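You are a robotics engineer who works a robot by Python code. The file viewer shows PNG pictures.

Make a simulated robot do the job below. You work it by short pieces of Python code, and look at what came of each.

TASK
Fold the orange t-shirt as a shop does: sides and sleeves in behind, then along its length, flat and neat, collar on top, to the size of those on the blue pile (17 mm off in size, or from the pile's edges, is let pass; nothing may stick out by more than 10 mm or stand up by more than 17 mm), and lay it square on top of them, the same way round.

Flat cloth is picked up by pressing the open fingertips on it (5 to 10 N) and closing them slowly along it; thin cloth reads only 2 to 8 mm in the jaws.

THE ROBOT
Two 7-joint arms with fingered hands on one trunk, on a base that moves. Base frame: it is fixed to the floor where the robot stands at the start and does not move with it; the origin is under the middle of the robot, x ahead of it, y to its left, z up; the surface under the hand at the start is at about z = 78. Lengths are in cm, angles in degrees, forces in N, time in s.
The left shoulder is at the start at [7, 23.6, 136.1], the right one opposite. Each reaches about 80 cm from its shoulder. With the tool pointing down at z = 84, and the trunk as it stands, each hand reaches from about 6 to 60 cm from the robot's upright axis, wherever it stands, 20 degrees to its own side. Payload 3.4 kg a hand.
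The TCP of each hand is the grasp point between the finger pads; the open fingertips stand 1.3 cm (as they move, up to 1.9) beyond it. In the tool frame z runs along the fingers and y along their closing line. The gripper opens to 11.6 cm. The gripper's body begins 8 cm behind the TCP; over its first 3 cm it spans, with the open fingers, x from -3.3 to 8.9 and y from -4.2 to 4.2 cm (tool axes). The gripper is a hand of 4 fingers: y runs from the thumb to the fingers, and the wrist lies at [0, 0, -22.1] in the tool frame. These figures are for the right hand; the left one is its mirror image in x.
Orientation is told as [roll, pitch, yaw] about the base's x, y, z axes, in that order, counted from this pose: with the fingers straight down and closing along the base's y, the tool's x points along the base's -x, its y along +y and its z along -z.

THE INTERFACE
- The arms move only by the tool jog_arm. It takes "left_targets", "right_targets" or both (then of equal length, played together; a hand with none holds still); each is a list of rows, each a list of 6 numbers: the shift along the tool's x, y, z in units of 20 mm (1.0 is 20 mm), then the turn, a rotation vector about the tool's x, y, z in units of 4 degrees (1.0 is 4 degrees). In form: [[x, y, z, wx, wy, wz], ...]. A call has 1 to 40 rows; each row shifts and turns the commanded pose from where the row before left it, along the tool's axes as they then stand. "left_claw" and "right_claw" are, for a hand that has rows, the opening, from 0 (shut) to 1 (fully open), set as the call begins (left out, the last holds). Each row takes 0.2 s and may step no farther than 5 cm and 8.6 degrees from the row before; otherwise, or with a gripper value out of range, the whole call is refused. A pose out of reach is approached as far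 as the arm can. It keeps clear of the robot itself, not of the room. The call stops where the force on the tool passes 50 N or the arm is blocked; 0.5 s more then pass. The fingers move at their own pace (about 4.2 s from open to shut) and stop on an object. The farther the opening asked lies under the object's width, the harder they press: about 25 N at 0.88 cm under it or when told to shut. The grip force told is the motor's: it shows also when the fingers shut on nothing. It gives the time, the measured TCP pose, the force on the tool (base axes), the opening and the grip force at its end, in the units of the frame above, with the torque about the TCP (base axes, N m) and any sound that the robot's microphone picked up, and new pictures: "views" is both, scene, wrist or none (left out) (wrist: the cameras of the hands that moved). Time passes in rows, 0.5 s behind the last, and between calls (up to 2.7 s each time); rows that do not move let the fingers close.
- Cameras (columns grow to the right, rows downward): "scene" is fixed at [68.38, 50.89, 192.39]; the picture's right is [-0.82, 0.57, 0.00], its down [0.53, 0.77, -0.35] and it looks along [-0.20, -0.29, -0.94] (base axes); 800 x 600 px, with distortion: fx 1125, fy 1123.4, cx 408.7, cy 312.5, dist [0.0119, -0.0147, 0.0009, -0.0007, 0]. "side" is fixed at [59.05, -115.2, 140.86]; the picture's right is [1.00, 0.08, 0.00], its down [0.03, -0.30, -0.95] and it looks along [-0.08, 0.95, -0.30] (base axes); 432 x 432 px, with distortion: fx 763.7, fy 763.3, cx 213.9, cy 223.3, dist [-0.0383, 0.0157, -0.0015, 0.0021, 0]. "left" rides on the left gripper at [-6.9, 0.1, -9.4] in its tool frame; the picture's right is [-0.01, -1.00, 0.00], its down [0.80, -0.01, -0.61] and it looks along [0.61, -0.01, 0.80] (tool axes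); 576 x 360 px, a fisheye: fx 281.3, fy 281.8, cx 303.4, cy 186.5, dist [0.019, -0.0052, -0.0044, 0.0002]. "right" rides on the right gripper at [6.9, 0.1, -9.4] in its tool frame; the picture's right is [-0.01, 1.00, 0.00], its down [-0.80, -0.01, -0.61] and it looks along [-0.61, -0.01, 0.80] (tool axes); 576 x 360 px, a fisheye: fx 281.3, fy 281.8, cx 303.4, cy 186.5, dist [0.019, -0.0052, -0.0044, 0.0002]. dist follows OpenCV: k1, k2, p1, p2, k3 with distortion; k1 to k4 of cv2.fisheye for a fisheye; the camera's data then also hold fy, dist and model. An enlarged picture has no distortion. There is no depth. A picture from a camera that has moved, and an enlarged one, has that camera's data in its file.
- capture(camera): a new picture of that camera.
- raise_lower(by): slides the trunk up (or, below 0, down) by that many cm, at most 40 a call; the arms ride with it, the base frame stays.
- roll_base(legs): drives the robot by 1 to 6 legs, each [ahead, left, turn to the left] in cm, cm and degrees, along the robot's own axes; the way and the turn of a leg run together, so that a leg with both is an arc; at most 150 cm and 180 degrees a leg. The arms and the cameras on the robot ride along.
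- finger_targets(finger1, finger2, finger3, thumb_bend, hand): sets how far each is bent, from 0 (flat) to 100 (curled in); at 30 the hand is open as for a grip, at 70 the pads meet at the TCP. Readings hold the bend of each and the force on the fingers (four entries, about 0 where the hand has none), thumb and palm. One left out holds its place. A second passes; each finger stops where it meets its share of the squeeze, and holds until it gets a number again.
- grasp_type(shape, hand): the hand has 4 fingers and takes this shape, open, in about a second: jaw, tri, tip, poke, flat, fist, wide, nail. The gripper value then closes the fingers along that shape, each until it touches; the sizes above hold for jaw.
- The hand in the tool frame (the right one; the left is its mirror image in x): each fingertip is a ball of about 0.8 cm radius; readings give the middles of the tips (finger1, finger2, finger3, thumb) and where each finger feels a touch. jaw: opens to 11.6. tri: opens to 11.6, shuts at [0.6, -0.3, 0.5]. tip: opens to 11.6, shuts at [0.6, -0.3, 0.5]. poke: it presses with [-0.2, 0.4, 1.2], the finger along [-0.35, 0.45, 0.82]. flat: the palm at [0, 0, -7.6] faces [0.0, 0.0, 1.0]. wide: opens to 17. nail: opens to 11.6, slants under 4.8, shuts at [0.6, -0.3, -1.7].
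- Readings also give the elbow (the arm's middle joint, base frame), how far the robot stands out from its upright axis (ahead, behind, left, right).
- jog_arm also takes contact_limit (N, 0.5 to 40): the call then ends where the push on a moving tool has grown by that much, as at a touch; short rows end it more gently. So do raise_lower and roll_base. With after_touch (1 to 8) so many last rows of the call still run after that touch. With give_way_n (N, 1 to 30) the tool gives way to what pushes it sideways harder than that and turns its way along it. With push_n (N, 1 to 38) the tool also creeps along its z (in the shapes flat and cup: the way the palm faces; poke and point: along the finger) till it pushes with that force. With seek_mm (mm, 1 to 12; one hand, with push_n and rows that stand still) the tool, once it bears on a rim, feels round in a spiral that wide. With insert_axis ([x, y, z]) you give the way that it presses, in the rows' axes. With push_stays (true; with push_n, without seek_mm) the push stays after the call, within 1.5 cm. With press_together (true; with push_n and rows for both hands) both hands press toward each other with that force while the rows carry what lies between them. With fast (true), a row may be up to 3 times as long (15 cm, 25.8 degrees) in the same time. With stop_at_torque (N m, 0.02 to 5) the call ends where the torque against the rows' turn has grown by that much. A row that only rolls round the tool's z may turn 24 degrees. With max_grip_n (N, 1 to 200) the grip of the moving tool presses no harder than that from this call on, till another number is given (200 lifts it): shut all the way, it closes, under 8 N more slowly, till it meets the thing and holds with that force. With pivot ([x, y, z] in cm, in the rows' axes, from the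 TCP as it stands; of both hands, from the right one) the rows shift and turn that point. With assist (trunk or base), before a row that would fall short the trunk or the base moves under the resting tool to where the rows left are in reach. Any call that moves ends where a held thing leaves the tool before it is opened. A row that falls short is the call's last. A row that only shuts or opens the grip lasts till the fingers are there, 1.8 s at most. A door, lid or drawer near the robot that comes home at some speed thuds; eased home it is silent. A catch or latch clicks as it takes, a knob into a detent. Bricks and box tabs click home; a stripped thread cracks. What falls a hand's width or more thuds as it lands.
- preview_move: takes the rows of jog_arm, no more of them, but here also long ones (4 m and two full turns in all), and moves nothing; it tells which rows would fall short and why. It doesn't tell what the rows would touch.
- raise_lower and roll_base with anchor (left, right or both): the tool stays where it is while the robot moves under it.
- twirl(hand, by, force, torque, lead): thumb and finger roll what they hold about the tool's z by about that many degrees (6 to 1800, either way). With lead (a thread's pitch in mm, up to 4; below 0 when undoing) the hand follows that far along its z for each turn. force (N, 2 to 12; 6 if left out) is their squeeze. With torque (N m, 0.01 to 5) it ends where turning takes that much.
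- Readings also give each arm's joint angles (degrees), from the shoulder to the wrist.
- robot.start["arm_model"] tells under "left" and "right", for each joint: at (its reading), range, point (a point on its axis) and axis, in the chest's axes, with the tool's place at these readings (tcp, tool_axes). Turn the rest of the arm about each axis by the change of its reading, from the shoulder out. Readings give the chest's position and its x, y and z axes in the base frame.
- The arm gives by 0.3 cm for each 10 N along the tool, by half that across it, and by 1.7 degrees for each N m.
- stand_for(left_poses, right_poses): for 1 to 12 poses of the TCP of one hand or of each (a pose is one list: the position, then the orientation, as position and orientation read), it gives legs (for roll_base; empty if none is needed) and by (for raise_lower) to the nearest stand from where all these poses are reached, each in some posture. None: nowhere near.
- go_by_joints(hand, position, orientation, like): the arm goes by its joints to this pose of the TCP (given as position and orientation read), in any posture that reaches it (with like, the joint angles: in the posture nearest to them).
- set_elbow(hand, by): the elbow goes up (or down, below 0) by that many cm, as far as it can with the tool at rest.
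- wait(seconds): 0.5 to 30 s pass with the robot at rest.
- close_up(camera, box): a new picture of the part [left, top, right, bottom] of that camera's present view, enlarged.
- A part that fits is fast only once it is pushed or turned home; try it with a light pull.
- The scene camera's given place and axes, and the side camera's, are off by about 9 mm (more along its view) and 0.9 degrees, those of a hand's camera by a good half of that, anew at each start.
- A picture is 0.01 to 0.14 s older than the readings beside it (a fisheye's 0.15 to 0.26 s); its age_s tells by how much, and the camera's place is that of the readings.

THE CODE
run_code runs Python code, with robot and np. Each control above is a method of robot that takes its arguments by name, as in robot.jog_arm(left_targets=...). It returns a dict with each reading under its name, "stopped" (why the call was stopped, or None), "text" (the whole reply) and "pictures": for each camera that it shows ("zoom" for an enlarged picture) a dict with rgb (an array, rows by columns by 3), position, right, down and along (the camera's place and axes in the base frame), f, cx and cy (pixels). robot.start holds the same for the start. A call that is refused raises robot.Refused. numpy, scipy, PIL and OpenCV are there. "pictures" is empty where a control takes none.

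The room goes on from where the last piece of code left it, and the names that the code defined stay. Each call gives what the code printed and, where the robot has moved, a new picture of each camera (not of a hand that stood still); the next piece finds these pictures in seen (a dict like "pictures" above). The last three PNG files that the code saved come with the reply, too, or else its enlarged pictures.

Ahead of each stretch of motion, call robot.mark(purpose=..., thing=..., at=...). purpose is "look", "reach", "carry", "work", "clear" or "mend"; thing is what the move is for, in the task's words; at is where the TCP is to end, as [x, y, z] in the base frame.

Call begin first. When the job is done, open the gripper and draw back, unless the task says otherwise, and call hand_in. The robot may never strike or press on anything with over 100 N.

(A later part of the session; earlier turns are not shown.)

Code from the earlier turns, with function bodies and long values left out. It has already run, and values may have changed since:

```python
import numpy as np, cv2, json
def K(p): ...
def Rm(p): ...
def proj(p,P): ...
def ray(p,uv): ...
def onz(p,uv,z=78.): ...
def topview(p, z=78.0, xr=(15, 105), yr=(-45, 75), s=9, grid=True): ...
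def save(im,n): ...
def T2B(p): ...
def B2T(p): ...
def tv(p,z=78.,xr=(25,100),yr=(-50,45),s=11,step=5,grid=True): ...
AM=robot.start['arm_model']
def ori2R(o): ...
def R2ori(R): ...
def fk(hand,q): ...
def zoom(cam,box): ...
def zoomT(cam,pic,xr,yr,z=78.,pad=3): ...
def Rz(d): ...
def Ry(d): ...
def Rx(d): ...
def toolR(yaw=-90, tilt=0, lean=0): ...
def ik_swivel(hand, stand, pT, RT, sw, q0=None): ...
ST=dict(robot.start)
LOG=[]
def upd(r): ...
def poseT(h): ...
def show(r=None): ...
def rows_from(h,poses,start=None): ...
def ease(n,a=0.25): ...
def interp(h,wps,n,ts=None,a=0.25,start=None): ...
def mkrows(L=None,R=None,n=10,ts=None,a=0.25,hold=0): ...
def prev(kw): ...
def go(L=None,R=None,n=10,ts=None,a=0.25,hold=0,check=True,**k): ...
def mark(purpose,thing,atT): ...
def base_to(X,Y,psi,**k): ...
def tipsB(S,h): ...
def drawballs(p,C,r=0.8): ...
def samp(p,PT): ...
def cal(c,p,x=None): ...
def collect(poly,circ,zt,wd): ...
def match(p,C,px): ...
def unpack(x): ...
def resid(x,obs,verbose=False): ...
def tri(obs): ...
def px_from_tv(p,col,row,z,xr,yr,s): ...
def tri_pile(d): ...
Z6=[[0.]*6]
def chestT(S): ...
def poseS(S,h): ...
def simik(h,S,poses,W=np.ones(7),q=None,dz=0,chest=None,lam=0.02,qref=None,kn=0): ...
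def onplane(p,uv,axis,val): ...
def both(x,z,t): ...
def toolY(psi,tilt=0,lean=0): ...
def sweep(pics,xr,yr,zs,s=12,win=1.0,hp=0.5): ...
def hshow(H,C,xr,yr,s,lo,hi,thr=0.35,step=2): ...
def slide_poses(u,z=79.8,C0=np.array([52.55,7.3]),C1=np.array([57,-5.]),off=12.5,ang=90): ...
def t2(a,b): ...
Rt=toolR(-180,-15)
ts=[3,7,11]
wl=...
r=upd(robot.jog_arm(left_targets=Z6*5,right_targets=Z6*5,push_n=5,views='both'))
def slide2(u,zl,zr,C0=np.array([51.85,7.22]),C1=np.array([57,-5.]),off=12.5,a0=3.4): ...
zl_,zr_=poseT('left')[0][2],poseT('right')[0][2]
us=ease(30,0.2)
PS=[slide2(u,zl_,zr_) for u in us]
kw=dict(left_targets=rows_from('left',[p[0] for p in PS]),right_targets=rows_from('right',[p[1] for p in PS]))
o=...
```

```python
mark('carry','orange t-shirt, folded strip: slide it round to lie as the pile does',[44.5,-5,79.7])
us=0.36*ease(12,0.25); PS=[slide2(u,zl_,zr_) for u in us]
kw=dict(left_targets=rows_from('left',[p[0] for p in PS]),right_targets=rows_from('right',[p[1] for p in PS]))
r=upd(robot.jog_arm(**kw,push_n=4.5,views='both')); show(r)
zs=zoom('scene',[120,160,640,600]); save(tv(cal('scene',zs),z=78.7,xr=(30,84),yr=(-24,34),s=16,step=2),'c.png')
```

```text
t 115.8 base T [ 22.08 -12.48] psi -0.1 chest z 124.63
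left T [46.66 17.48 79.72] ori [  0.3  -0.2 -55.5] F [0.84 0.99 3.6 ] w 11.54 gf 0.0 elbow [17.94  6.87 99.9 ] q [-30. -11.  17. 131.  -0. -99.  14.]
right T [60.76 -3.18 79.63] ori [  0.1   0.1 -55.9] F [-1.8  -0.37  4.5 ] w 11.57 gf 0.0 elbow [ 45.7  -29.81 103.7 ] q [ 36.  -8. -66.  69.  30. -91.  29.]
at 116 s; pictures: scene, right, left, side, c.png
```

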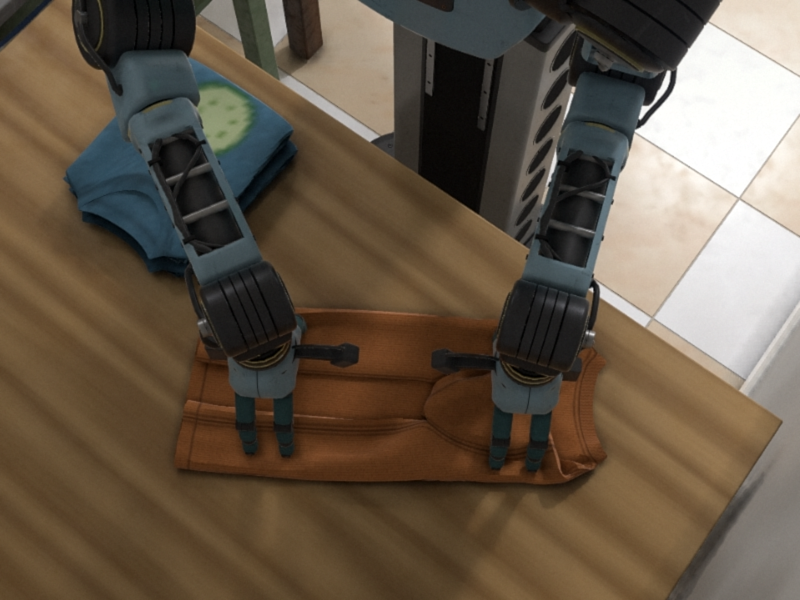

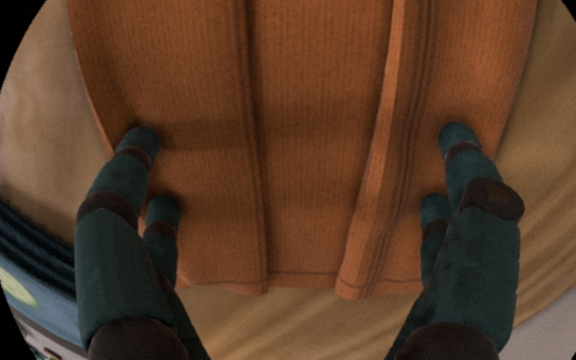

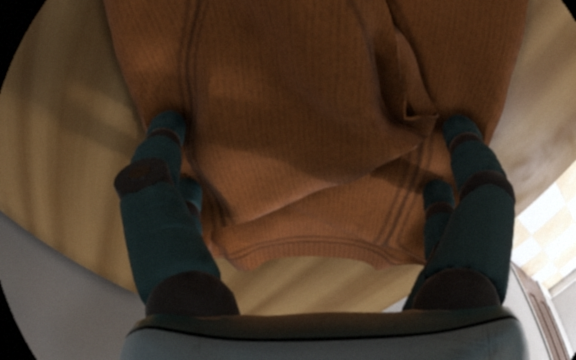

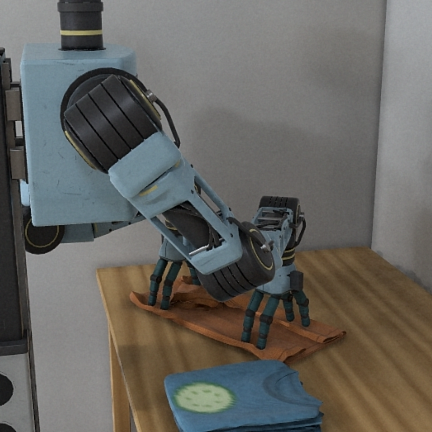

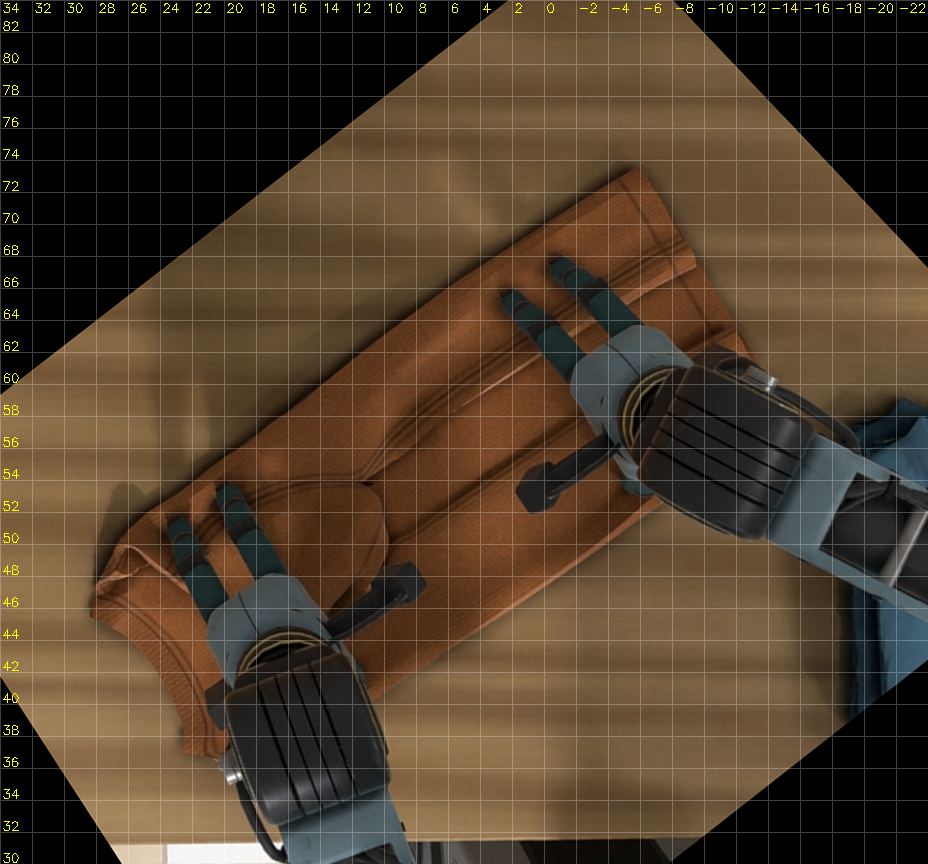

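```python
r=upd(robot.set_elbow(hand='left',by=2.5)); show(r)
zl_,zr_=poseT('left')[0][2],poseT('right')[0][2]
us=0.36+0.64*ease(22,0.2); PS=[slide2(u,zl_,zr_) for u in us]
o=simik('left',ST,[p[0] for p in PS])
for k in o[::7]+o[-1:]: print(np.round(k[0]),k[1],round(k[2],2))
kw=dict(left_targets=rows_from('left',[p[0] for p in PS]),right_targets=rows_from('right',[p[1] for p in PS]))
if prev(kw) and min(k[1][1] for k in o)>5:
    r=upd(robot.jog_arm(**kw,push_n=4.5,views='both')); show(r)
    zs=zoom('scene',[60,120,560,560]); save(tv(cal('scene',zs),z=78.7,xr=(30,84),yr=(-30,20),s=16,step=2),'c.png')
```

```text
t 117.7 base T [ 22.08 -12.48] psi -0.1 chest z 124.52
left T [46.64 17.51 79.69] ori [  0.1  -0.1 -55.4] F [-0.11 -1.01  3.2 ] w 11.4 gf 0.1 elbow [ 16.16  20.04 101.9 ] q [-36.  18.   7. 131.  19. -95.  41.]
right T [60.8  -3.13 79.64] ori [  0.1   0.1 -55.9] F [-0.45  0.25  4.1 ] w 11.6 gf 0.0 elbow [ 45.83 -29.74 103.6 ] q [ 36.  -8. -66.  69.  30. -91.  29.]
[-35.  18.   7. 130.  19. -95.  41.] [ 16.17  19.94 101.78] 0.0
[-38.   7.  -2. 134.   5. -96.  59.] [ 14.5   14.66 101.36] 0.0
[-39.  -8. -20. 131. -18. -95.  85.] [ 14.17   6.59 101.76] 0.0
[-38. -17. -26. 125. -29. -93. 101.] [ 14.86   2.1  102.69] 0.0
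[-38. -17. -26. 125. -29. -93. 101.] [ 14.86   2.1  102.69] 0.0
preview: every row is in reach
at 118 s; pictures: scene, side
```

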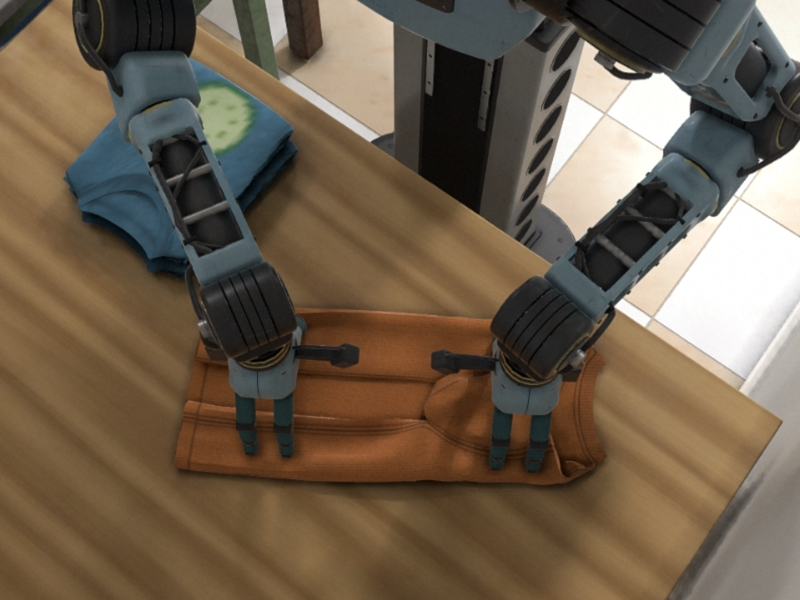

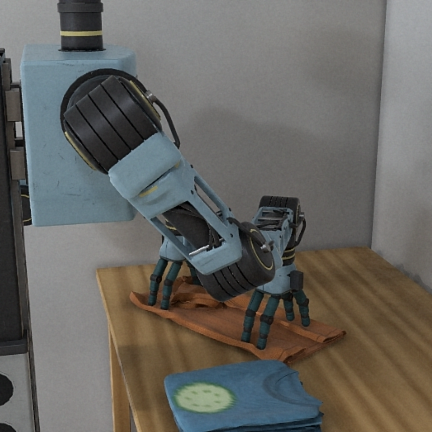

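```python
r=upd(robot.jog_arm(**kw,push_n=4.5,views='both')); show(r)
zs=zoom('scene',[60,120,560,560]); save(tv(cal('scene',zs),z=78.7,xr=(30,84),yr=(-30,20),s=16,step=2),'c.png')
```

```text
STOPPED: stopped in row 17 (right hand): the arm was blocked; the commanded pose is now the measured one
t 121.8 base T [ 22.08 -12.48] psi -0.1 chest z 124.51
left T [44.08  0.45 79.8 ] ori [  0.6   0.3 -15.1] F [-0.74  0.65  2.5 ] w 11.54 gf 0.1 elbow [ 14.18   6.29 102.  ] q [-39.  -8. -21. 131. -20. -95.  85.]
right T [68.22 -5.98 79.67] ori [  0.1   0.1 -14.6] F [-0.04  0.85  3.  ] w 11.54 gf 0.1 elbow [ 49.46 -29.54 107.3 ] q [ 47.  -8. -68.  53.  40. -84. -20.]
at 122 s; hardest press of base, trunk or arm so far: 37 N; pictures: scene, right, left, side, c.png
```

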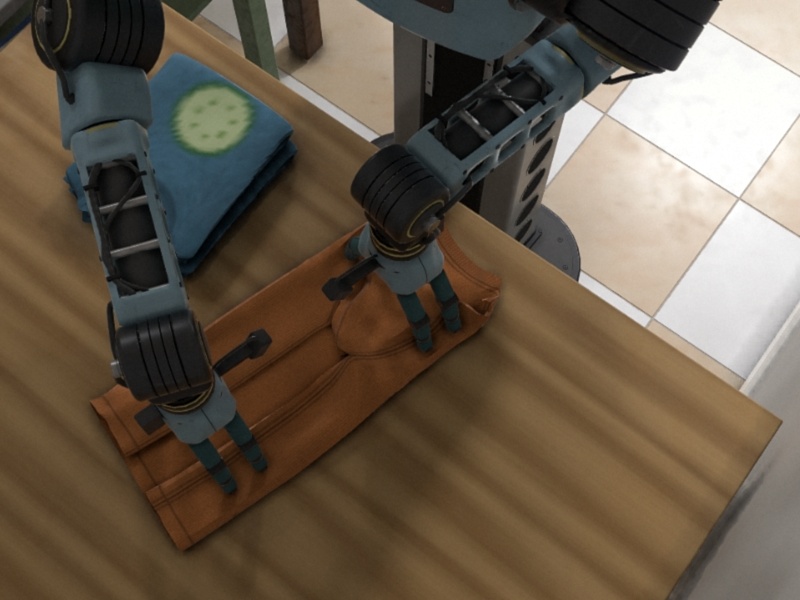

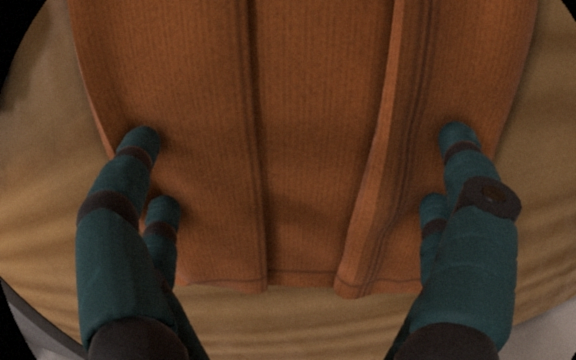

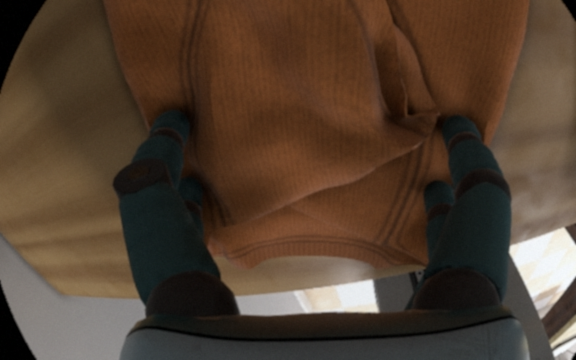

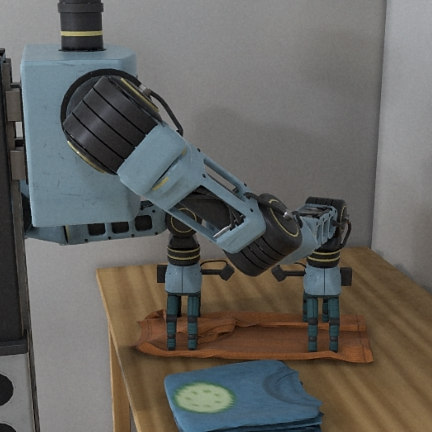

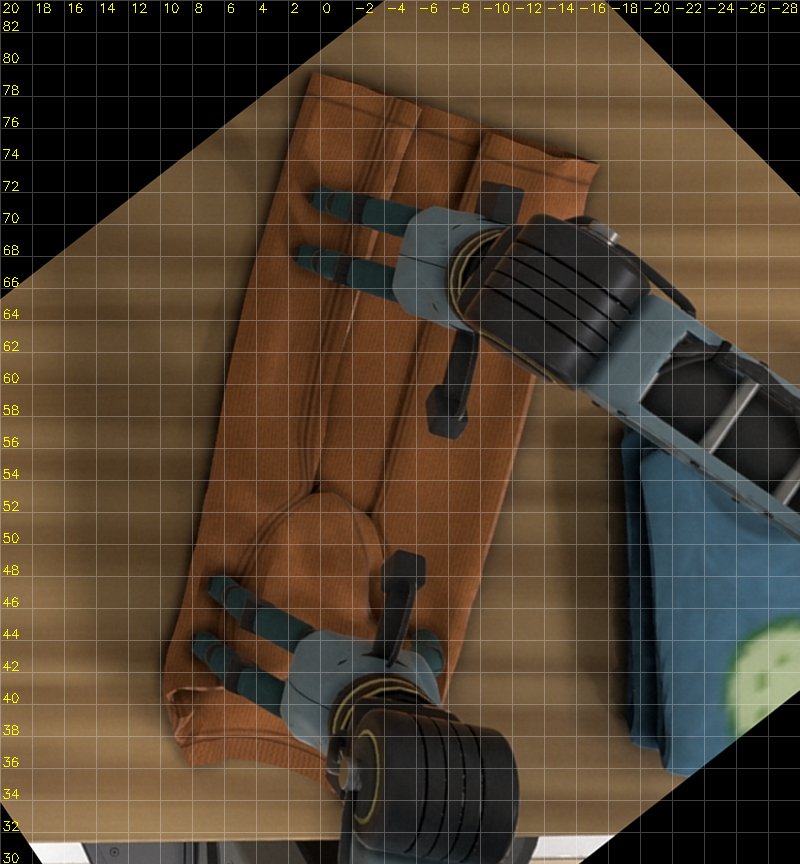

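```python
print(r['text'].split('\n')[0]); 
zt=zoom('side',[0,30,240,280]); save(cv2.resize(zt['rgb'],None,fx=2,fy=2,interpolation=cv2.INTER_CUBIC),'a.png')
sd=cal('side',seen['side']); sc=cal('scene',seen['scene']); c0,Rc0=chestT(ST)
for yy in (-10,-12,-14):
    print(yy,(onplane(sd,[[33,226],[128,226],[137,215],[33,57],[135,55]],1,c0[1]+yy)-c0))
print('column',onplane(sd,[[20,300],[22,340]],1,c0[1]-10)-c0)
print('scene torso bottom',B2T(onz(sc,[[390,25],[440,48],[490,56],[520,45],[540,28]],104.8))-c0)
t,R,pts,ax=fk('left',ST['left_joint angles']); print(pts)
```

```text
time_s: 121.8
-10 [[ -3.42 -10.   -16.15]
 [  9.89 -10.   -17.06]
 [ 11.23 -10.   -15.5 ]
 [ -1.83 -10.     7.03]
 [ 11.63 -10.     6.99]]
-12 [[ -3.36 -12.   -15.54]
 [  9.68 -12.   -16.43]
 [ 11.01 -12.   -14.9 ]
 [ -1.81 -12.     7.2 ]
 [ 11.4  -12.     7.16]]
-14 [[ -3.31 -14.   -14.92]
 [  9.48 -14.   -15.8 ]
 [ 10.78 -14.   -14.3 ]
 [ -1.79 -14.     7.38]
 [ 11.16 -14.     7.34]]
column [[ -6.03 -10.   -27.13]
 [ -6.24 -10.   -33.45]]
scene torso bottom [[ 10.12   2.18 -19.71]
 [  9.26   7.28 -19.71]
 [  7.13  11.36 -19.71]
 [  4.49  12.82 -19.71]
 [  1.85  13.18 -19.71]]
[[  6.65  16.76   0.05]
 [  6.64  23.45   0.05]
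 [  1.52  22.28  -6.25]
 [ -8.27  18.53 -22.51]
 [  1.35  15.9  -24.34]
 [ 21.59  12.4  -22.49]
 [ 21.61  12.47 -27.99]]
at 122 s; hardest press of base, trunk or arm so far: 37 N; pictures: a.png
```

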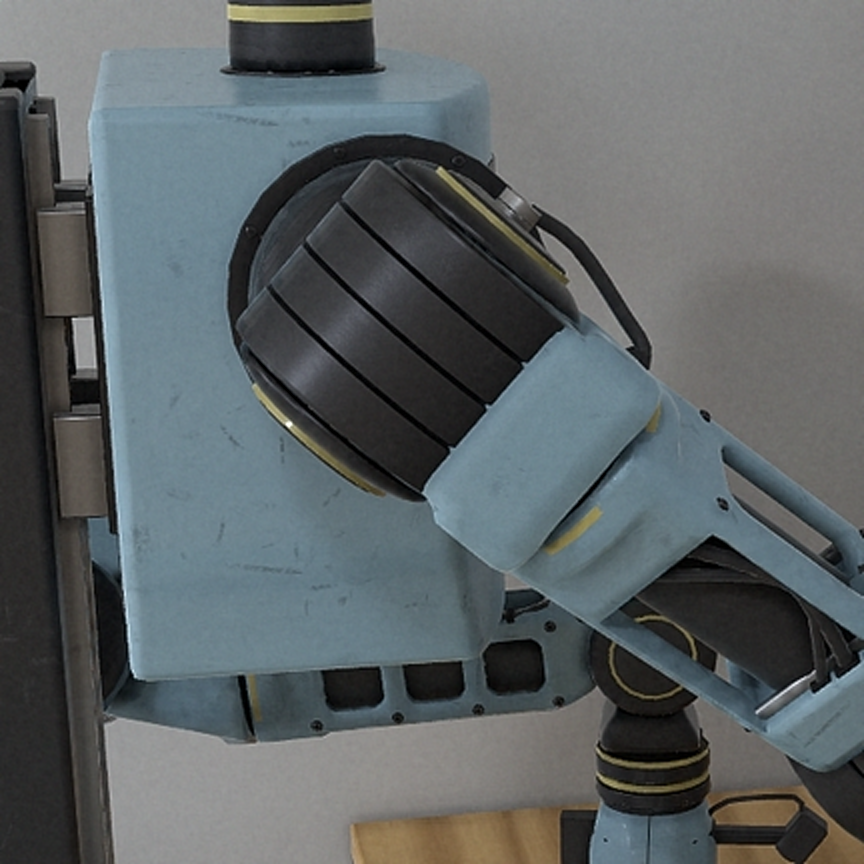

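```python
def boxd(P,lo,hi): return np.linalg.norm(np.maximum(np.maximum(np.array(lo)-P,P-np.array(hi)),0),axis=-1)
def spheres(h,q):
    t,R,pts,_=fk(h,q); S,E,W=pts[1],pts[3],pts[5]; sg=-1 if h=='left' else 1
    L=[(S+(E-S)*a,5.2) for a in(.35,.55,.75)]+[(E,6.5)]+[(E+(W-E)*a,4.8) for a in(.25,.45,.65,.85)]+[(W,5.3),(W+6*R[:,2],4.0),(t-11*R[:,2],4.2),(t+R@[sg*7.3,0,-9.8],1.9),(t+R@[-sg*3.6,0,-11.5],1.8)]
    return np.array([l[0] for l in L]),np.array([l[1] for l in L])
def clear(h,q,ch):
    P,rad=spheres(h,q); PT=P@ch[1].T+ch[0]
    return dict(torso=(boxd(P,(-3,-13,-16),(11.5,13,7))-rad).min(),col=(boxd(P,(-17,-11,-120),(-5,11,30))-rad).min(),wall=(41.5-PT[:,1]-rad).min(),
                table=(boxd(PT,(32,-55,0),(99,40,78))-rad).min(),pile=(boxd(PT,(36.5,-37.7,78),(59,-18.7,81.7))-rad).min())
def armarm(ql,qr):
    A,ra=spheres('left',ql); B,rb=spheres('right',qr); return (np.linalg.norm(A[:,None]-B[None],axis=2)-ra[:,None]-rb[None]).min()
def report(PL,PR,ql=None,qr=None,ch=None,verbose=True):
    ch=ch if ch is not None else chestT(ST); out={}
    for h,P,q in(('left',PL,ql),('right',PR,qr)):
        o=simik(h,ST,P,q=q,chest=ch); cs=[clear(h,k[0],ch) for k in o]; lo,hi=np.array(AM[h]['range']).T
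        Q=np.array([k[0] for k in o]); m=np.minimum(Q-lo,hi-Q).min(0)
        out[h]=dict(o=o,q=o[-1][0],err=max(k[2] for k in o),lim=m,**{k:min(c[k] for c in cs) for k in cs[0]})
        if verbose: print(h,'end',np.round(o[-1][0]),'elbow',o[-1][1],'err %.1f'%out[h]['err'],'lim j%d %.0f'%(m.argmin()+1,m.min()),{k:round(float(out[h][k]),1) for k in cs[0]})
    out['aa']=min(armarm(a[0],b[0]) for a,b in zip(out['left']['o'],out['right']['o']))
    if verbose: print('arm-arm %.1f'%out['aa'])
    return out
for h in('left','right'): print(h,{k:round(float(v),1) for k,v in clear(h,ST[h+'_joint angles'],chestT(ST)).items()})
print('first block',clear('left',LOG[0]['left_joint angles'],chestT(LOG[0])))
# fold stage feasibility, per key pose and swivel
def keyposes(Yc,Xf):
    out=[]
    for sgn in(1,-1):
        y=Yc+sgn*6.2; yaw=90
        out.append([([39,y,79.7],toolR(yaw,0)),([Xf+1,y,100],toolR(yaw,0)),([Xf+11,y,92],toolR(yaw,-15)),([Xf+20,y,82],toolR(yaw,-28))])
    return out
for stand in [(12,-10,0,125),(12,-10,0,120),(14,-12,0,128),(10,-10,0,130)]:
    print(stand); ch=(np.array([stand[0],stand[1],stand[3]],float),Rz(stand[2]))
    for h,KP in zip(('left','right'),keyposes(-5,35)):
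        for p,R in KP:
            s=''
            for sw in(25,45,65):
                q,e,el=ik_swivel(h,stand,p,R,sw,q0=[20,15,-30,80,20,-90,-140]); c=clear(h,q,ch)
                s+=' | sw%d e%.1f j6 %d j7 %d body %.1f wall %.0f'%(sw,e,q[5],q[6],min(c['torso'],c['col']),c['wall'])
            print(h[0],p,s)
```

```text
left {'torso': 1.8, 'col': 1.0, 'wall': 26.9, 'table': 8.6, 'pile': 16.8}
right {'torso': 3.6, 'col': 16.3, 'wall': 42.4, 'table': 8.6, 'pile': 13.7}
first block {'torso': np.float64(11.502688622430476), 'col': np.float64(17.694974635570535), 'wall': np.float64(-1.0443479969089822), 'table': np.float64(30.706273384410228), 'pile': np.float64(49.98068564685537)}
(12, -10, 0, 125)
l [39, 1.2000000000000002, 79.7]  | sw25 e0.0 j6 -101 j7 -147 body 6.6 wall 17 | sw45 e0.0 j6 -99 j7 -130 body 8.3 wall 11 | sw65 e0.0 j6 -93 j7 -114 body 9.9 wall 7
l [36, 1.2000000000000002, 100]  | sw25 e8.0 j6 -114 j7 -122 body 8.0 wall 10 | sw45 e4.7 j6 -114 j7 -101 body 9.7 wall 7 | sw65 e1.4 j6 -114 j7 -85 body 8.9 wall 7
l [46, 1.2000000000000002, 92]  | sw25 e5.7 j6 -114 j7 -133 body 7.9 wall 14 | sw45 e2.0 j6 -114 j7 -120 body 9.1 wall 10 | sw65 e0.0 j6 -107 j7 -112 body 10.1 wall 8
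l [55, 1.2000000000000002, 82]  | sw25 e0.0 j6 -114 j7 -154 body 4.9 wall 23 | sw45 e0.0 j6 -109 j7 -147 body 6.1 wall 20 | sw65 e0.0 j6 -101 j7 -142 body 6.9 wall 18
r [39, -11.2, 79.7]  | sw25 e0.0 j6 -103 j7 -139 body 4.2 wall 47 | sw45 e0.0 j6 -102 j7 -123 body 6.4 wall 47 | sw65 e0.0 j6 -98 j7 -108 body 7.7 wall 47
r [36, -11.2, 100]  | sw25 e7.0 j6 -114 j7 -106 body 3.3 wall 51 | sw45 e4.1 j6 -114 j7 -86 body 7.4 wall 49 | sw65 e0.0 j6 -114 j7 -73 body 7.2 wall 47
r [46, -11.2, 92]  | sw25 e4.8 j6 -114 j7 -123 body 5.7 wall 48 | sw45 e1.4 j6 -114 j7 -111 body 6.6 wall 47 | sw65 e0.0 j6 -106 j7 -104 body 7.6 wall 47
r [55, -11.2, 82]  | sw25 e0.0 j6 -105 j7 -149 body 2.9 wall 47 | sw45 e0.0 j6 -102 j7 -145 body 3.5 wall 47 | sw65 e0.0 j6 -97 j7 -142 body 4.0 wall 47
(12, -10, 0, 120)
l [39, 1.2000000000000002, 79.7]  | sw25 e0.0 j6 -111 j7 -144 body 4.9 wall 17 | sw45 e0.0 j6 -108 j7 -126 body 7.1 wall 11 | sw65 e0.0 j6 -100 j7 -110 body 9.3 wall 6
l [36, 1.2000000000000002, 100]  | sw25 e9.6 j6 -114 j7 -107 body 10.0 wall 8 | sw45 e4.9 j6 -114 j7 -88 body 10.3 wall 7 | sw65 e1.4 j6 -112 j7 -78 body 8.9 wall 7
l [46, 1.2000000000000002, 92]  | sw25 e7.6 j6 -114 j7 -126 body 8.6 wall 12 | sw45 e3.4 j6 -114 j7 -114 body 9.6 wall 9 | sw65 e0.0 j6 -111 j7 -108 body 10.3 wall 8
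l [55, 1.2000000000000002, 82]  | sw25 e2.9 j6 -114 j7 -148 body 5.5 wall 21 | sw45 e0.4 j6 -114 j7 -141 body 6.7 wall 18 | sw65 e0.0 j6 -107 j7 -136 body 7.6 wall 16
r [39, -11.2, 79.7]  | sw25 e0.0 j6 -113 j7 -136 body 3.5 wall 47 | sw45 e0.0 j6 -111 j7 -118 body 5.6 wall 47 | sw65 e0.0 j6 -105 j7 -103 body 7.8 wall 47
r [36, -11.2, 100]  | sw25 e7.7 j6 -114 j7 -89 body 7.3 wall 50 | sw45 e3.3 j6 -114 j7 -73 body 7.7 wall 48 | sw65 e0.0 j6 -109 j7 -67 body 7.2 wall 47
r [46, -11.2, 92]  | sw25 e6.5 j6 -114 j7 -114 body 6.3 wall 48 | sw45 e2.4 j6 -114 j7 -104 body 7.1 wall 48 | sw65 e0.0 j6 -109 j7 -99 body 7.9 wall 47
r [55, -11.2, 82]  | sw25 e0.2 j6 -114 j7 -144 body 3.4 wall 47 | sw45 e0.0 j6 -110 j7 -138 body 4.3 wall 47 | sw65 e0.0 j6 -103 j7 -134 body 5.1 wall 47
(14, -12, 0, 128)
l [39, 1.2000000000000002, 79.7]  | sw25 e0.0 j6 -94 j7 -149 body 7.0 wall 18 | sw45 e0.0 j6 -92 j7 -133 body 9.0 wall 12 | sw65 e0.0 j6 -87 j7 -117 body 10.4 wall 8
l [36, 1.2000000000000002, 100]  | sw25 e7.5 j6 -114 j7 -132 body 6.1 wall 13 | sw45 e5.1 j6 -114 j7 -111 body 8.8 wall 8 | sw65 e2.8 j6 -114 j7 -92 body 8.8 wall 7
l [46, 1.2000000000000002, 92]  | sw25 e4.4 j6 -114 j7 -139 body 8.0 wall 16 | sw45 e1.2 j6 -114 j7 -124 body 9.4 wall 12 | sw65 e0.0 j6 -105 j7 -115 body 10.6 wall 8
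l [55, 1.2000000000000002, 82]  | sw25 e0.0 j6 -112 j7 -156 body 5.3 wall 23 | sw45 e0.0 j6 -107 j7 -148 body 6.5 wall 20 | sw65 e0.0 j6 -99 j7 -143 body 7.4 wall 18
r [39, -11.2, 79.7]  | sw25 e0.0 j6 -96 j7 -138 body 3.4 wall 47 | sw45 e0.0 j6 -97 j7 -123 body 5.8 wall 47 | sw65 e0.0 j6 -95 j7 -109 body 7.0 wall 47
r [36, -11.2, 100]  | sw25 e6.2 j6 -114 j7 -113 body -0.4 wall 50 | sw45 e4.3 j6 -114 j7 -92 body 4.6 wall 49 | sw65 e0.9 j6 -114 j7 -76 body 5.4 wall 48
r [46, -11.2, 92]  | sw25 e3.5 j6 -114 j7 -125 body 4.6 wall 48 | sw45 e0.6 j6 -114 j7 -113 body 5.9 wall 47 | sw65 e0.0 j6 -105 j7 -104 body 7.0 wall 47
r [55, -11.2, 82]  | sw25 e0.0 j6 -99 j7 -149 body 2.3 wall 47 | sw45 e0.0 j6 -96 j7 -146 body 2.7 wall 47 | sw65 e0.0 j6 -93 j7 -143 body 3.0 wall 47
(10, -10, 0, 130)
l [39, 1.2000000000000002, 79.7]  | sw25 e0.0 j6 -93 j7 -149 body 6.4 wall 18 | sw45 e0.0 j6 -90 j7 -133 body 8.5 wall 12 | sw65 e0.0 j6 -85 j7 -119 body 9.9 wall 8
l [36, 1.2000000000000002, 100]  | sw25 e4.6 j6 -114 j7 -133 body 5.0 wall 13 | sw45 e2.4 j6 -114 j7 -113 body 8.0 wall 7 | sw65 e0.0 j6 -111 j7 -96 body 9.1 wall 5
l [46, 1.2000000000000002, 92]  | sw25 e3.1 j6 -114 j7 -141 body 6.9 wall 17 | sw45 e0.1 j6 -114 j7 -128 body 8.2 wall 13 | sw65 e0.0 j6 -103 j7 -120 body 9.6 wall 9
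l [55, 1.2000000000000002, 82]  | sw25 e0.0 j6 -96 j7 -163 body 4.0 wall 25 | sw45 e0.0 j6 -94 j7 -160 body 4.3 wall 24 | sw65 e0.0 j6 -92 j7 -158 body 4.5 wall 24
r [39, -11.2, 79.7]  | sw25 e0.0 j6 -93 j7 -141 body 3.8 wall 47 | sw45 e0.0 j6 -93 j7 -126 body 6.1 wall 47 | sw65 e0.0 j6 -89 j7 -113 body 7.3 wall 47
r [36, -11.2, 100]  | sw25 e5.1 j6 -114 j7 -121 body 2.4 wall 49 | sw45 e3.2 j6 -114 j7 -101 body 6.8 wall 49 | sw65 e0.0 j6 -114 j7 -85 body 7.7 wall 47
r [46, -11.2, 92]  | sw25 e2.1 j6 -114 j7 -132 body 4.4 wall 47 | sw45 e0.0 j6 -113 j7 -121 body 5.9 wall 47 | sw65 e0.0 j6 -102 j7 -112 body 7.2 wall 47
r [55, -11.2, 82]  | sw25 e1.9 j6 -88 j7 -155 body 2.5 wall 48 | sw45 e1.9 j6 -87 j7 -153 body 2.6 wall 48 | sw65 e1.9 j6 -85 j7 -153 body 2.6 wall 48
at 122 s; hardest press of base, trunk or arm so far: 37 N; pictures: none, as the robot has not moved
```

```python
pl0,_=poseT('left'); pr0,_=poseT('right')
def fin(u,cR=np.array([68.5,-6.0])):
    th=75.1+(90-75.1)*u; b=np.r_[pr0[:2]+(cR-pr0[:2])*u,pr0[2]]; a=b+Rz(th)@np.array([0,25.0,0]); a[2]=pl0[2]
    return (a,toolY(th)),(b,toolY(th))
PS=[fin(u) for u in np.linspace(0,1,7)]
stand0=(22.35,-12.33,-0.1,124.5)
for sw in (35,50):
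    q,e,el=ik_swivel('left',stand0,*poseT('left'),sw,q0=ST['left_joint angles']); print('now stand, sw',sw,el)
    report([p[0] for p in PS],[p[1] for p in PS],ql=q)
def foldpath(Yc,Xf,Xg,dz,tend=-25,d=6.2):
    out=[]
    for sgn in(1,-1):
        y=Yc+sgn*d; s0=(np.array([Xg,y,79.7+dz]),toolR(90,0))
        out.append(interp('left',[([Xf+3,y,98.5],toolR(90,3)),([Xf+11,y,92],toolR(90,-10)),([Xf+20,y,82],toolR(90,tend))],9,[1,2,3],0,start=s0))
    return out
for (X,Y,psi,z0,dz,sw) in [(13,-12,0,133,0,55),(13,-12,5,122,13,55),(15,-11,3,122,15,55),(12,-11,3,120,12,55),(12,-14,8,120,12,55),(12,-14,8,120,12,65)]:
    print('---',X,Y,psi,z0,dz,sw); qs=[]
    for h,sgn in(('left',1),('right',-1)):
        q,e,el=ik_swivel(h,(X,Y,psi,z0),[38.5,-6+6.2*sgn,79.7],toolR(90,0),sw,q0=[20,15,-30,80,20,-90,-140]); qs.append(q)
        print(' grab',h,np.round(q),round(e,1),{k:round(float(v),1) for k,v in clear(h,q,(np.array([X,Y,z0]),Rz(psi))).items()})
    PL,PR=foldpath(-6,36,38.5,dz); report(PL,PR,qs[0],qs[1],(np.array([X,Y,z0+dz]),Rz(psi)))
```

```text
now stand, sw 35 [21.07 20.03 99.79]
left end [ -22.   10.  -41.  125.   -8. -102.  130.] elbow [20.65 13.89 98.46] err 0.0 lim j4 13 {'torso': 3.2, 'col': 8.9, 'wall': 14.9, 'table': 8.6, 'pile': 11.4}
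right end [ 49.  -9. -69.  50.  43. -82. -35.] elbow [ 49.67 -29.18 107.95] err 0.0 lim j2 14 {'torso': 3.5, 'col': 16.3, 'wall': 42.2, 'table': 8.5, 'pile': 13.2}
arm-arm 6.6
now stand, sw 50 [ 25.72  24.47 100.75]
left end [ -12.   19.  -50.  125.    3. -102.  143.] elbow [25.14 18.05 98.2 ] err 0.0 lim j6 13 {'torso': 3.9, 'col': 12.9, 'wall': 10.4, 'table': 8.6, 'pile': 11.4}
right end [ 49.  -9. -69.  50.  43. -82. -35.] elbow [ 49.67 -29.18 107.95] err 0.0 lim j2 14 {'torso': 3.5, 'col': 16.3, 'wall': 42.2, 'table': 8.5, 'pile': 13.2}
arm-arm 6.6
--- 13 -12 0 133 0 55
 grab left [  -4.   31.  -50.  109.   16.  -83. -127.] 0.0 {'torso': 9.5, 'col': 15.2, 'wall': 11.5, 'table': 8.5, 'pile': 16.2}
 grab right [   4.   11.  -61.   95.    9.  -88. -120.] 0.0 {'torso': 6.4, 'col': 13.6, 'wall': 48.3, 'table': 8.5, 'pile': 5.9}
left end [  41.    2.  -44.   39.   40.  -95. -156.] elbow [ 39.2   10.67 113.74] err 0.3 lim j6 0 {'torso': 5.2, 'col': 15.7, 'wall': 10.1, 'table': 9.8, 'pile': 17.0}
right end [  52.  -17.  -44.   17.   37.  -84. -153.] elbow [ 41.   -25.71 118.88] err 3.5 lim j6 0 {'torso': 2.5, 'col': 13.8, 'wall': 47.2, 'table': 13.0, 'pile': 10.4}
arm-arm 0.4
--- 13 -12 5 122 13 55
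 grab left [   6.   31.  -53.  126.   24. -102. -124.] 0.0 {'torso': 7.7, 'col': 16.1, 'wall': 10.4, 'table': 8.5, 'pile': 16.2}
 grab right [  10.   18.  -62.  118.   18. -106. -108.] 0.0 {'torso': 6.3, 'col': 15.0, 'wall': 48.3, 'table': 8.5, 'pile': 5.9}
left end [  52.  -13.  -47.    6.   40.  -83. -166.] elbow [ 40.05   5.55 120.55] err 1.3 lim j6 3 {'torso': 2.8, 'col': 16.2, 'wall': 10.4, 'table': 10.3, 'pile': 17.4}
right end [  59.  -20.  -45.    5.   44.  -74. -161.] elbow [ 42.99 -21.71 123.87] err 9.5 lim j6 0 {'torso': 2.2, 'col': 15.1, 'wall': 44.1, 'table': 13.9, 'pile': 11.4}
arm-arm -1.3
--- 15 -11 3 122 15 55
 grab left [   1.   32.  -53.  130.   20. -103. -121.] 0.0 {'torso': 6.2, 'col': 15.8, 'wall': 9.5, 'table': 8.5, 'pile': 16.2}
 grab right [   7.   18.  -62.  120.   15. -107. -110.] 0.0 {'torso': 5.1, 'col': 14.7, 'wall': 48.3, 'table': 8.5, 'pile': 5.9}
left end [  46.   -9.  -46.   15.   39.  -83. -163.] elbow [ 41.3    7.38 120.  ] err 0.4 lim j6 6 {'torso': 3.3, 'col': 15.8, 'wall': 9.5, 'table': 9.9, 'pile': 17.1}
right end [  53.  -19.  -44.    9.   39.  -74. -159.] elbow [ 43.72 -22.35 123.68] err 7.8 lim j6 1 {'torso': 2.2, 'col': 14.7, 'wall': 45.2, 'table': 13.9, 'pile': 11.4}
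arm-arm 0.2
--- 12 -11 3 120 12 55
 grab left [   9.   32.  -53.  128.   27. -106. -120.] 0.0 {'torso': 7.8, 'col': 16.4, 'wall': 9.6, 'table': 8.5, 'pile': 16.2}
 grab right [  14.   18.  -62.  119.   23. -109. -108.] 0.0 {'torso': 6.7, 'col': 15.5, 'wall': 48.3, 'table': 8.5, 'pile': 5.9}
left end [  52.   -8.  -51.   17.   46.  -89. -162.] elbow [ 39.86   7.8  116.96] err 0.3 lim j6 0 {'torso': 3.6, 'col': 16.5, 'wall': 9.6, 'table': 9.8, 'pile': 17.0}
right end [  54.  -16.  -55.   10.   51.  -84. -155.] elbow [ 41.13 -23.29 118.5 ] err 1.4 lim j6 0 {'torso': 2.6, 'col': 15.7, 'wall': 47.4, 'table': 10.8, 'pile': 8.2}
arm-arm 0.9
--- 12 -14 8 120 12 55
 grab left [  10.   32.  -52.  127.   29. -105. -126.] 0.0 {'torso': 8.8, 'col': 16.6, 'wall': 11.4, 'table': 8.5, 'pile': 16.2}
 grab right [  15.   17.  -62.  118.   22. -109. -103.] 0.0 {'torso': 6.6, 'col': 15.5, 'wall': 48.3, 'table': 8.5, 'pile': 5.9}
left end [  58.  -17.  -51.    3.   45.  -83. -170.] elbow [ 39.15   3.27 120.18] err 2.3 lim j6 0 {'torso': 2.4, 'col': 16.3, 'wall': 11.5, 'table': 11.6, 'pile': 16.9}
right end [  54.  -14.  -54.    9.   53.  -84. -152.] elbow [ 42.45 -24.53 118.29] err 1.4 lim j6 0 {'torso': 2.9, 'col': 15.6, 'wall': 47.6, 'table': 9.8, 'pile': 7.4}
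arm-arm 0.5
--- 12 -14 8 120 12 65
 grab left [  20.   37.  -61.  127.   36. -100. -119.] 0.0 {'torso': 9.9, 'col': 17.8, 'wall': 9.0, 'table': 8.5, 'pile': 16.2}
 grab right [  24.   20.  -70.  118.   30. -106.  -95.] 0.0 {'torso': 7.9, 'col': 16.7, 'wall': 48.3, 'table': 8.5, 'pile': 5.9}
left end [  55.  -12.  -58.   13.   51.  -86. -166.] elbow [ 38.61   5.14 118.32] err 2.0 lim j6 5 {'torso': 2.9, 'col': 16.5, 'wall': 9.0, 'table': 11.2, 'pile': 16.7}
right end [  54.  -14.  -57.    9.   57.  -83. -151.] elbow [ 42.42 -24.51 118.26] err 0.2 lim j6 0 {'torso': 2.9, 'col': 16.4, 'wall': 48.2, 'table': 9.8, 'pile': 7.4}
arm-arm 0.5
at 122 s; hardest press of base, trunk or arm so far: 37 N; pictures: none, as the robot has not moved
```

```python
def foldpath(Yc,Xf,Xg,dz,tend=-24,d=8.4):
    out=[]
    for sgn,yaw in((1,-90),(-1,90)):
        y=Yc+sgn*d; s0=(np.array([Xg,y,79.7+dz]),toolR(yaw,0))
        out.append(interp('left',[([Xf+3,y,98.5],toolR(yaw,4)),([Xf+11,y,92],toolR(yaw,-6)),([Xf+19,y,82],toolR(yaw,tend))],9,[1,2,3],0,start=s0))
    return out
for (X,Y,psi,z0,dz,sw) in [(14,-10,0,131,0,55),(15,-10,0,122,11,55),(16,-9,0,123,12,55),(17,-9,0,125,11,55)]:
    print('---',X,Y,psi,z0,dz,sw); qs=[]
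    for h,sgn,yaw,q7 in(('left',1,-90,30),('right',-1,90,-140)):
        q,e,el=ik_swivel(h,(X,Y,psi,z0),[38.5,-6+8.4*sgn,79.7],toolR(yaw,0),sw,q0=[20,15,-30,80,20,-90,q7]); qs.append(q)
        print(' grab',h,np.round(q),round(e,1),{k:round(float(v),1) for k,v in clear(h,q,(np.array([X,Y,z0]),Rz(psi))).items()})
    PL,PR=foldpath(-6,37,38.5,dz); report(PL,PR,qs[0],qs[1],(np.array([X,Y,z0+dz]),Rz(psi)))
mark('mend','left elbow away from the column',list(poseT('left')[0]))
r=upd(robot.set_elbow(hand='left',by=1.5)); show(r)
print({k:round(float(v),1) for k,v in clear('left',ST['left_joint angles'],chestT(ST)).items()})
```

```text
--- 14 -10 0 131 0 55
 grab left [ -5.  32. -50. 115.  16. -86.  54.] 0.0 {'torso': 9.8, 'col': 15.3, 'wall': 8.7, 'table': 8.5, 'pile': 14.0}
 grab right [   1.   19.  -58.  106.   11.  -91. -120.] 0.0 {'torso': 7.9, 'col': 14.3, 'wall': 50.5, 'table': 8.5, 'pile': 5.8}
left end [  37.    9.  -46.   54.   44. -100.   30.] elbow [ 38.83  15.65 110.54] err 1.4 lim j4 0 {'torso': 6.0, 'col': 15.7, 'wall': 7.7, 'table': 9.8, 'pile': 14.7}
right end [  42.   -5.  -48.   39.   42.  -95. -147.] elbow [ 40.38 -29.21 112.39] err 3.8 lim j6 0 {'torso': 3.8, 'col': 14.5, 'wall': 48.9, 'table': 9.8, 'pile': 7.1}
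arm-arm 0.6
--- 15 -10 0 122 11 55
 grab left [  -3.   37.  -49.  133.   21. -101.   60.] 0.0 {'torso': 6.3, 'col': 16.0, 'wall': 6.9, 'table': 8.5, 'pile': 14.0}
 grab right [   5.   21.  -60.  123.   16. -106. -114.] 0.0 {'torso': 5.0, 'col': 15.0, 'wall': 50.5, 'table': 8.5, 'pile': 5.8}
left end [ 34.   7. -43.  52.  40. -98.  28.] elbow [ 38.87  14.95 111.67] err 0.0 lim j4 0 {'torso': 5.2, 'col': 16.1, 'wall': 7.1, 'table': 9.8, 'pile': 14.7}
right end [  42.   -5.  -52.   37.   44.  -92. -147.] elbow [ 41.09 -29.08 114.12] err 1.5 lim j6 0 {'torso': 3.6, 'col': 15.0, 'wall': 49.8, 'table': 9.8, 'pile': 7.1}
arm-arm 1.9
--- 16 -9 0 123 12 55
 grab left [  -5.   35.  -50.  131.   18. -100.   60.] 0.0 {'torso': 5.7, 'col': 15.6, 'wall': 6.7, 'table': 8.5, 'pile': 14.0}
 grab right [   2.   23.  -59.  124.   14. -104. -116.] 0.0 {'torso': 4.7, 'col': 14.9, 'wall': 50.5, 'table': 8.5, 'pile': 5.8}
left end [ 33.   5. -43.  49.  38. -95.  27.] elbow [ 39.46  14.84 113.29] err 0.0 lim j4 2 {'torso': 4.0, 'col': 15.7, 'wall': 6.9, 'table': 9.8, 'pile': 14.7}
right end [  38.   -6.  -45.   36.   37.  -91. -150.] elbow [ 40.95 -28.06 115.01] err 0.4 lim j6 0 {'torso': 2.6, 'col': 14.9, 'wall': 50.3, 'table': 9.8, 'pile': 7.1}
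arm-arm 2.3
--- 17 -9 0 125 11 55
 grab left [ -8.  34. -50. 129.  14. -96.  59.] 0.0 {'torso': 5.9, 'col': 15.3, 'wall': 6.9, 'table': 8.5, 'pile': 14.0}
 grab right [  -2.   23.  -59.  122.   10. -101. -117.] 0.0 {'torso': 5.0, 'col': 14.5, 'wall': 50.5, 'table': 8.5, 'pile': 5.8}
left end [ 31.   5. -42.  50.  36. -94.  27.] elbow [ 39.62  14.83 113.67] err 0.0 lim j4 2 {'torso': 3.1, 'col': 15.4, 'wall': 6.9, 'table': 9.8, 'pile': 14.7}
right end [  35.   -6.  -43.   38.   33.  -90. -150.] elbow [ 41.05 -28.03 115.23] err 0.0 lim j6 0 {'torso': 1.9, 'col': 14.5, 'wall': 50.5, 'table': 9.8, 'pile': 7.1}
arm-arm 2.4
t 123.7 base T [ 22.08 -12.48] psi -0.1 chest z 124.52
left T [44.06  0.38 79.77] ori [  0.4   0.2 -15.2] F [ 0.02 -1.26  2.1 ] w 11.57 gf 0.1 elbow [ 32.56  28.34 103.3 ] q [  6.  44. -63. 131.  24. -93. 145.]
right T [68.21 -5.99 79.66] ori [  0.    0.  -14.5] F [-0.28 -0.54  3.  ] w 11.48 gf 0.0 elbow [ 49.43 -29.63 107.2 ] q [ 47.  -8. -68.  53.  40. -84. -20.]
{'torso': 6.3, 'col': 17.3, 'wall': 6.7, 'table': 8.7, 'pile': 16.8}
at 124 s; hardest press of base, trunk or arm so far: 37 N; pictures: scene, side
```

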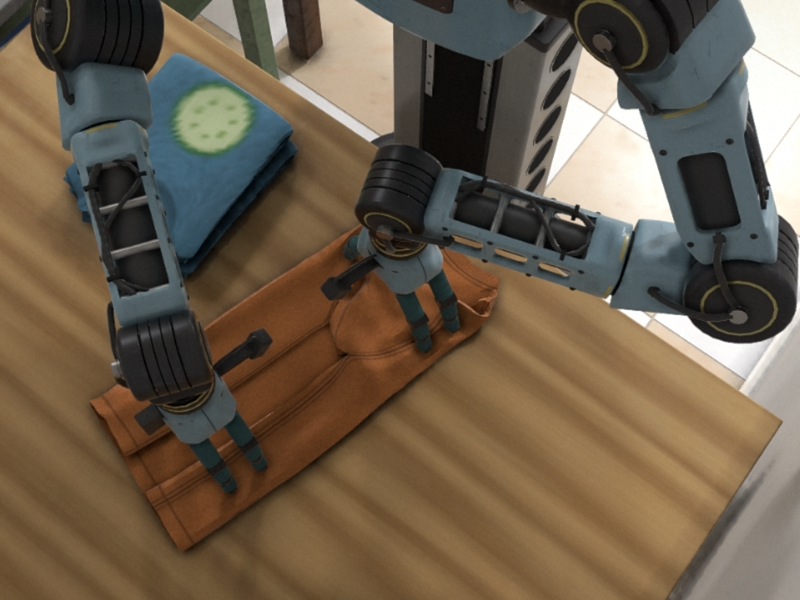

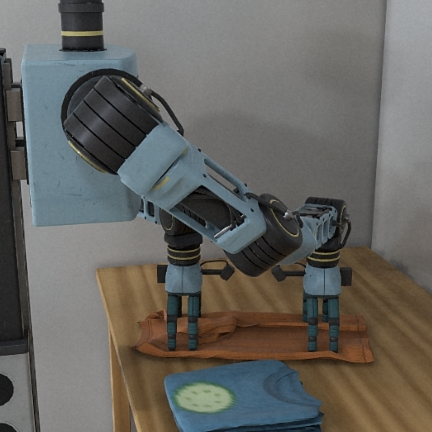

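```python
pl0,_=poseT('left'); pr0,_=poseT('right')
PS=[fin(u) for u in ease(8,0.3)]
o=report([p[0] for p in PS],[p[1] for p in PS])
kw=dict(left_targets=rows_from('left',[p[0] for p in PS]),right_targets=rows_from('right',[p[1] for p in PS]))
if prev(kw) and o['left']['torso']>3.5 and o['left']['lim'].min()>5:
    mark('carry','orange t-shirt, folded strip: slide it round to lie as the pile does',[43.5,-6,79.7])
    r=upd(robot.jog_arm(**kw,push_n=4,views='both')); show(r)
    zs=zoom('scene',[60,120,560,560]); save(tv(cal('scene',zs),z=78.7,xr=(30,84),yr=(-30,20),s=16,step=2),'c.png')
```

```text
left end [   5.   29.  -64.  125.   17. -100.  160.] elbow [32.23 22.24 99.6 ] err 0.0 lim j7 12 {'torso': 5.1, 'col': 15.6, 'wall': 6.6, 'table': 8.6, 'pile': 11.4}
right end [ 49.  -9. -69.  50.  43. -82. -35.] elbow [ 49.72 -29.23 107.91] err 0.0 lim j2 14 {'torso': 3.5, 'col': 16.3, 'wall': 42.2, 'table': 8.5, 'pile': 13.1}
arm-arm 6.6
preview: every row is in reach
t 126.0 base T [ 22.08 -12.48] psi -0.1 chest z 124.52
left T [43.5  -5.87 79.67] ori [ 0.2  0.  -0. ] F [0.08 1.23 5.2 ] w 11.6 gf 0.1 elbow [31.94 22.14 99.4 ] q [   4.   29.  -64.  125.   16. -100.  159.]
right T [68.57 -5.95 79.64] ori [ 0.   0.2 -0.2] F [-0.07  0.76  3.2 ] w 11.54 gf 0.0 elbow [ 49.81 -29.44 107.7 ] q [ 49.  -8. -69.  52.  42. -83. -35.]
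at 126 s; hardest press of base, trunk or arm so far: 37 N; pictures: scene, right, left, side, c.png
```

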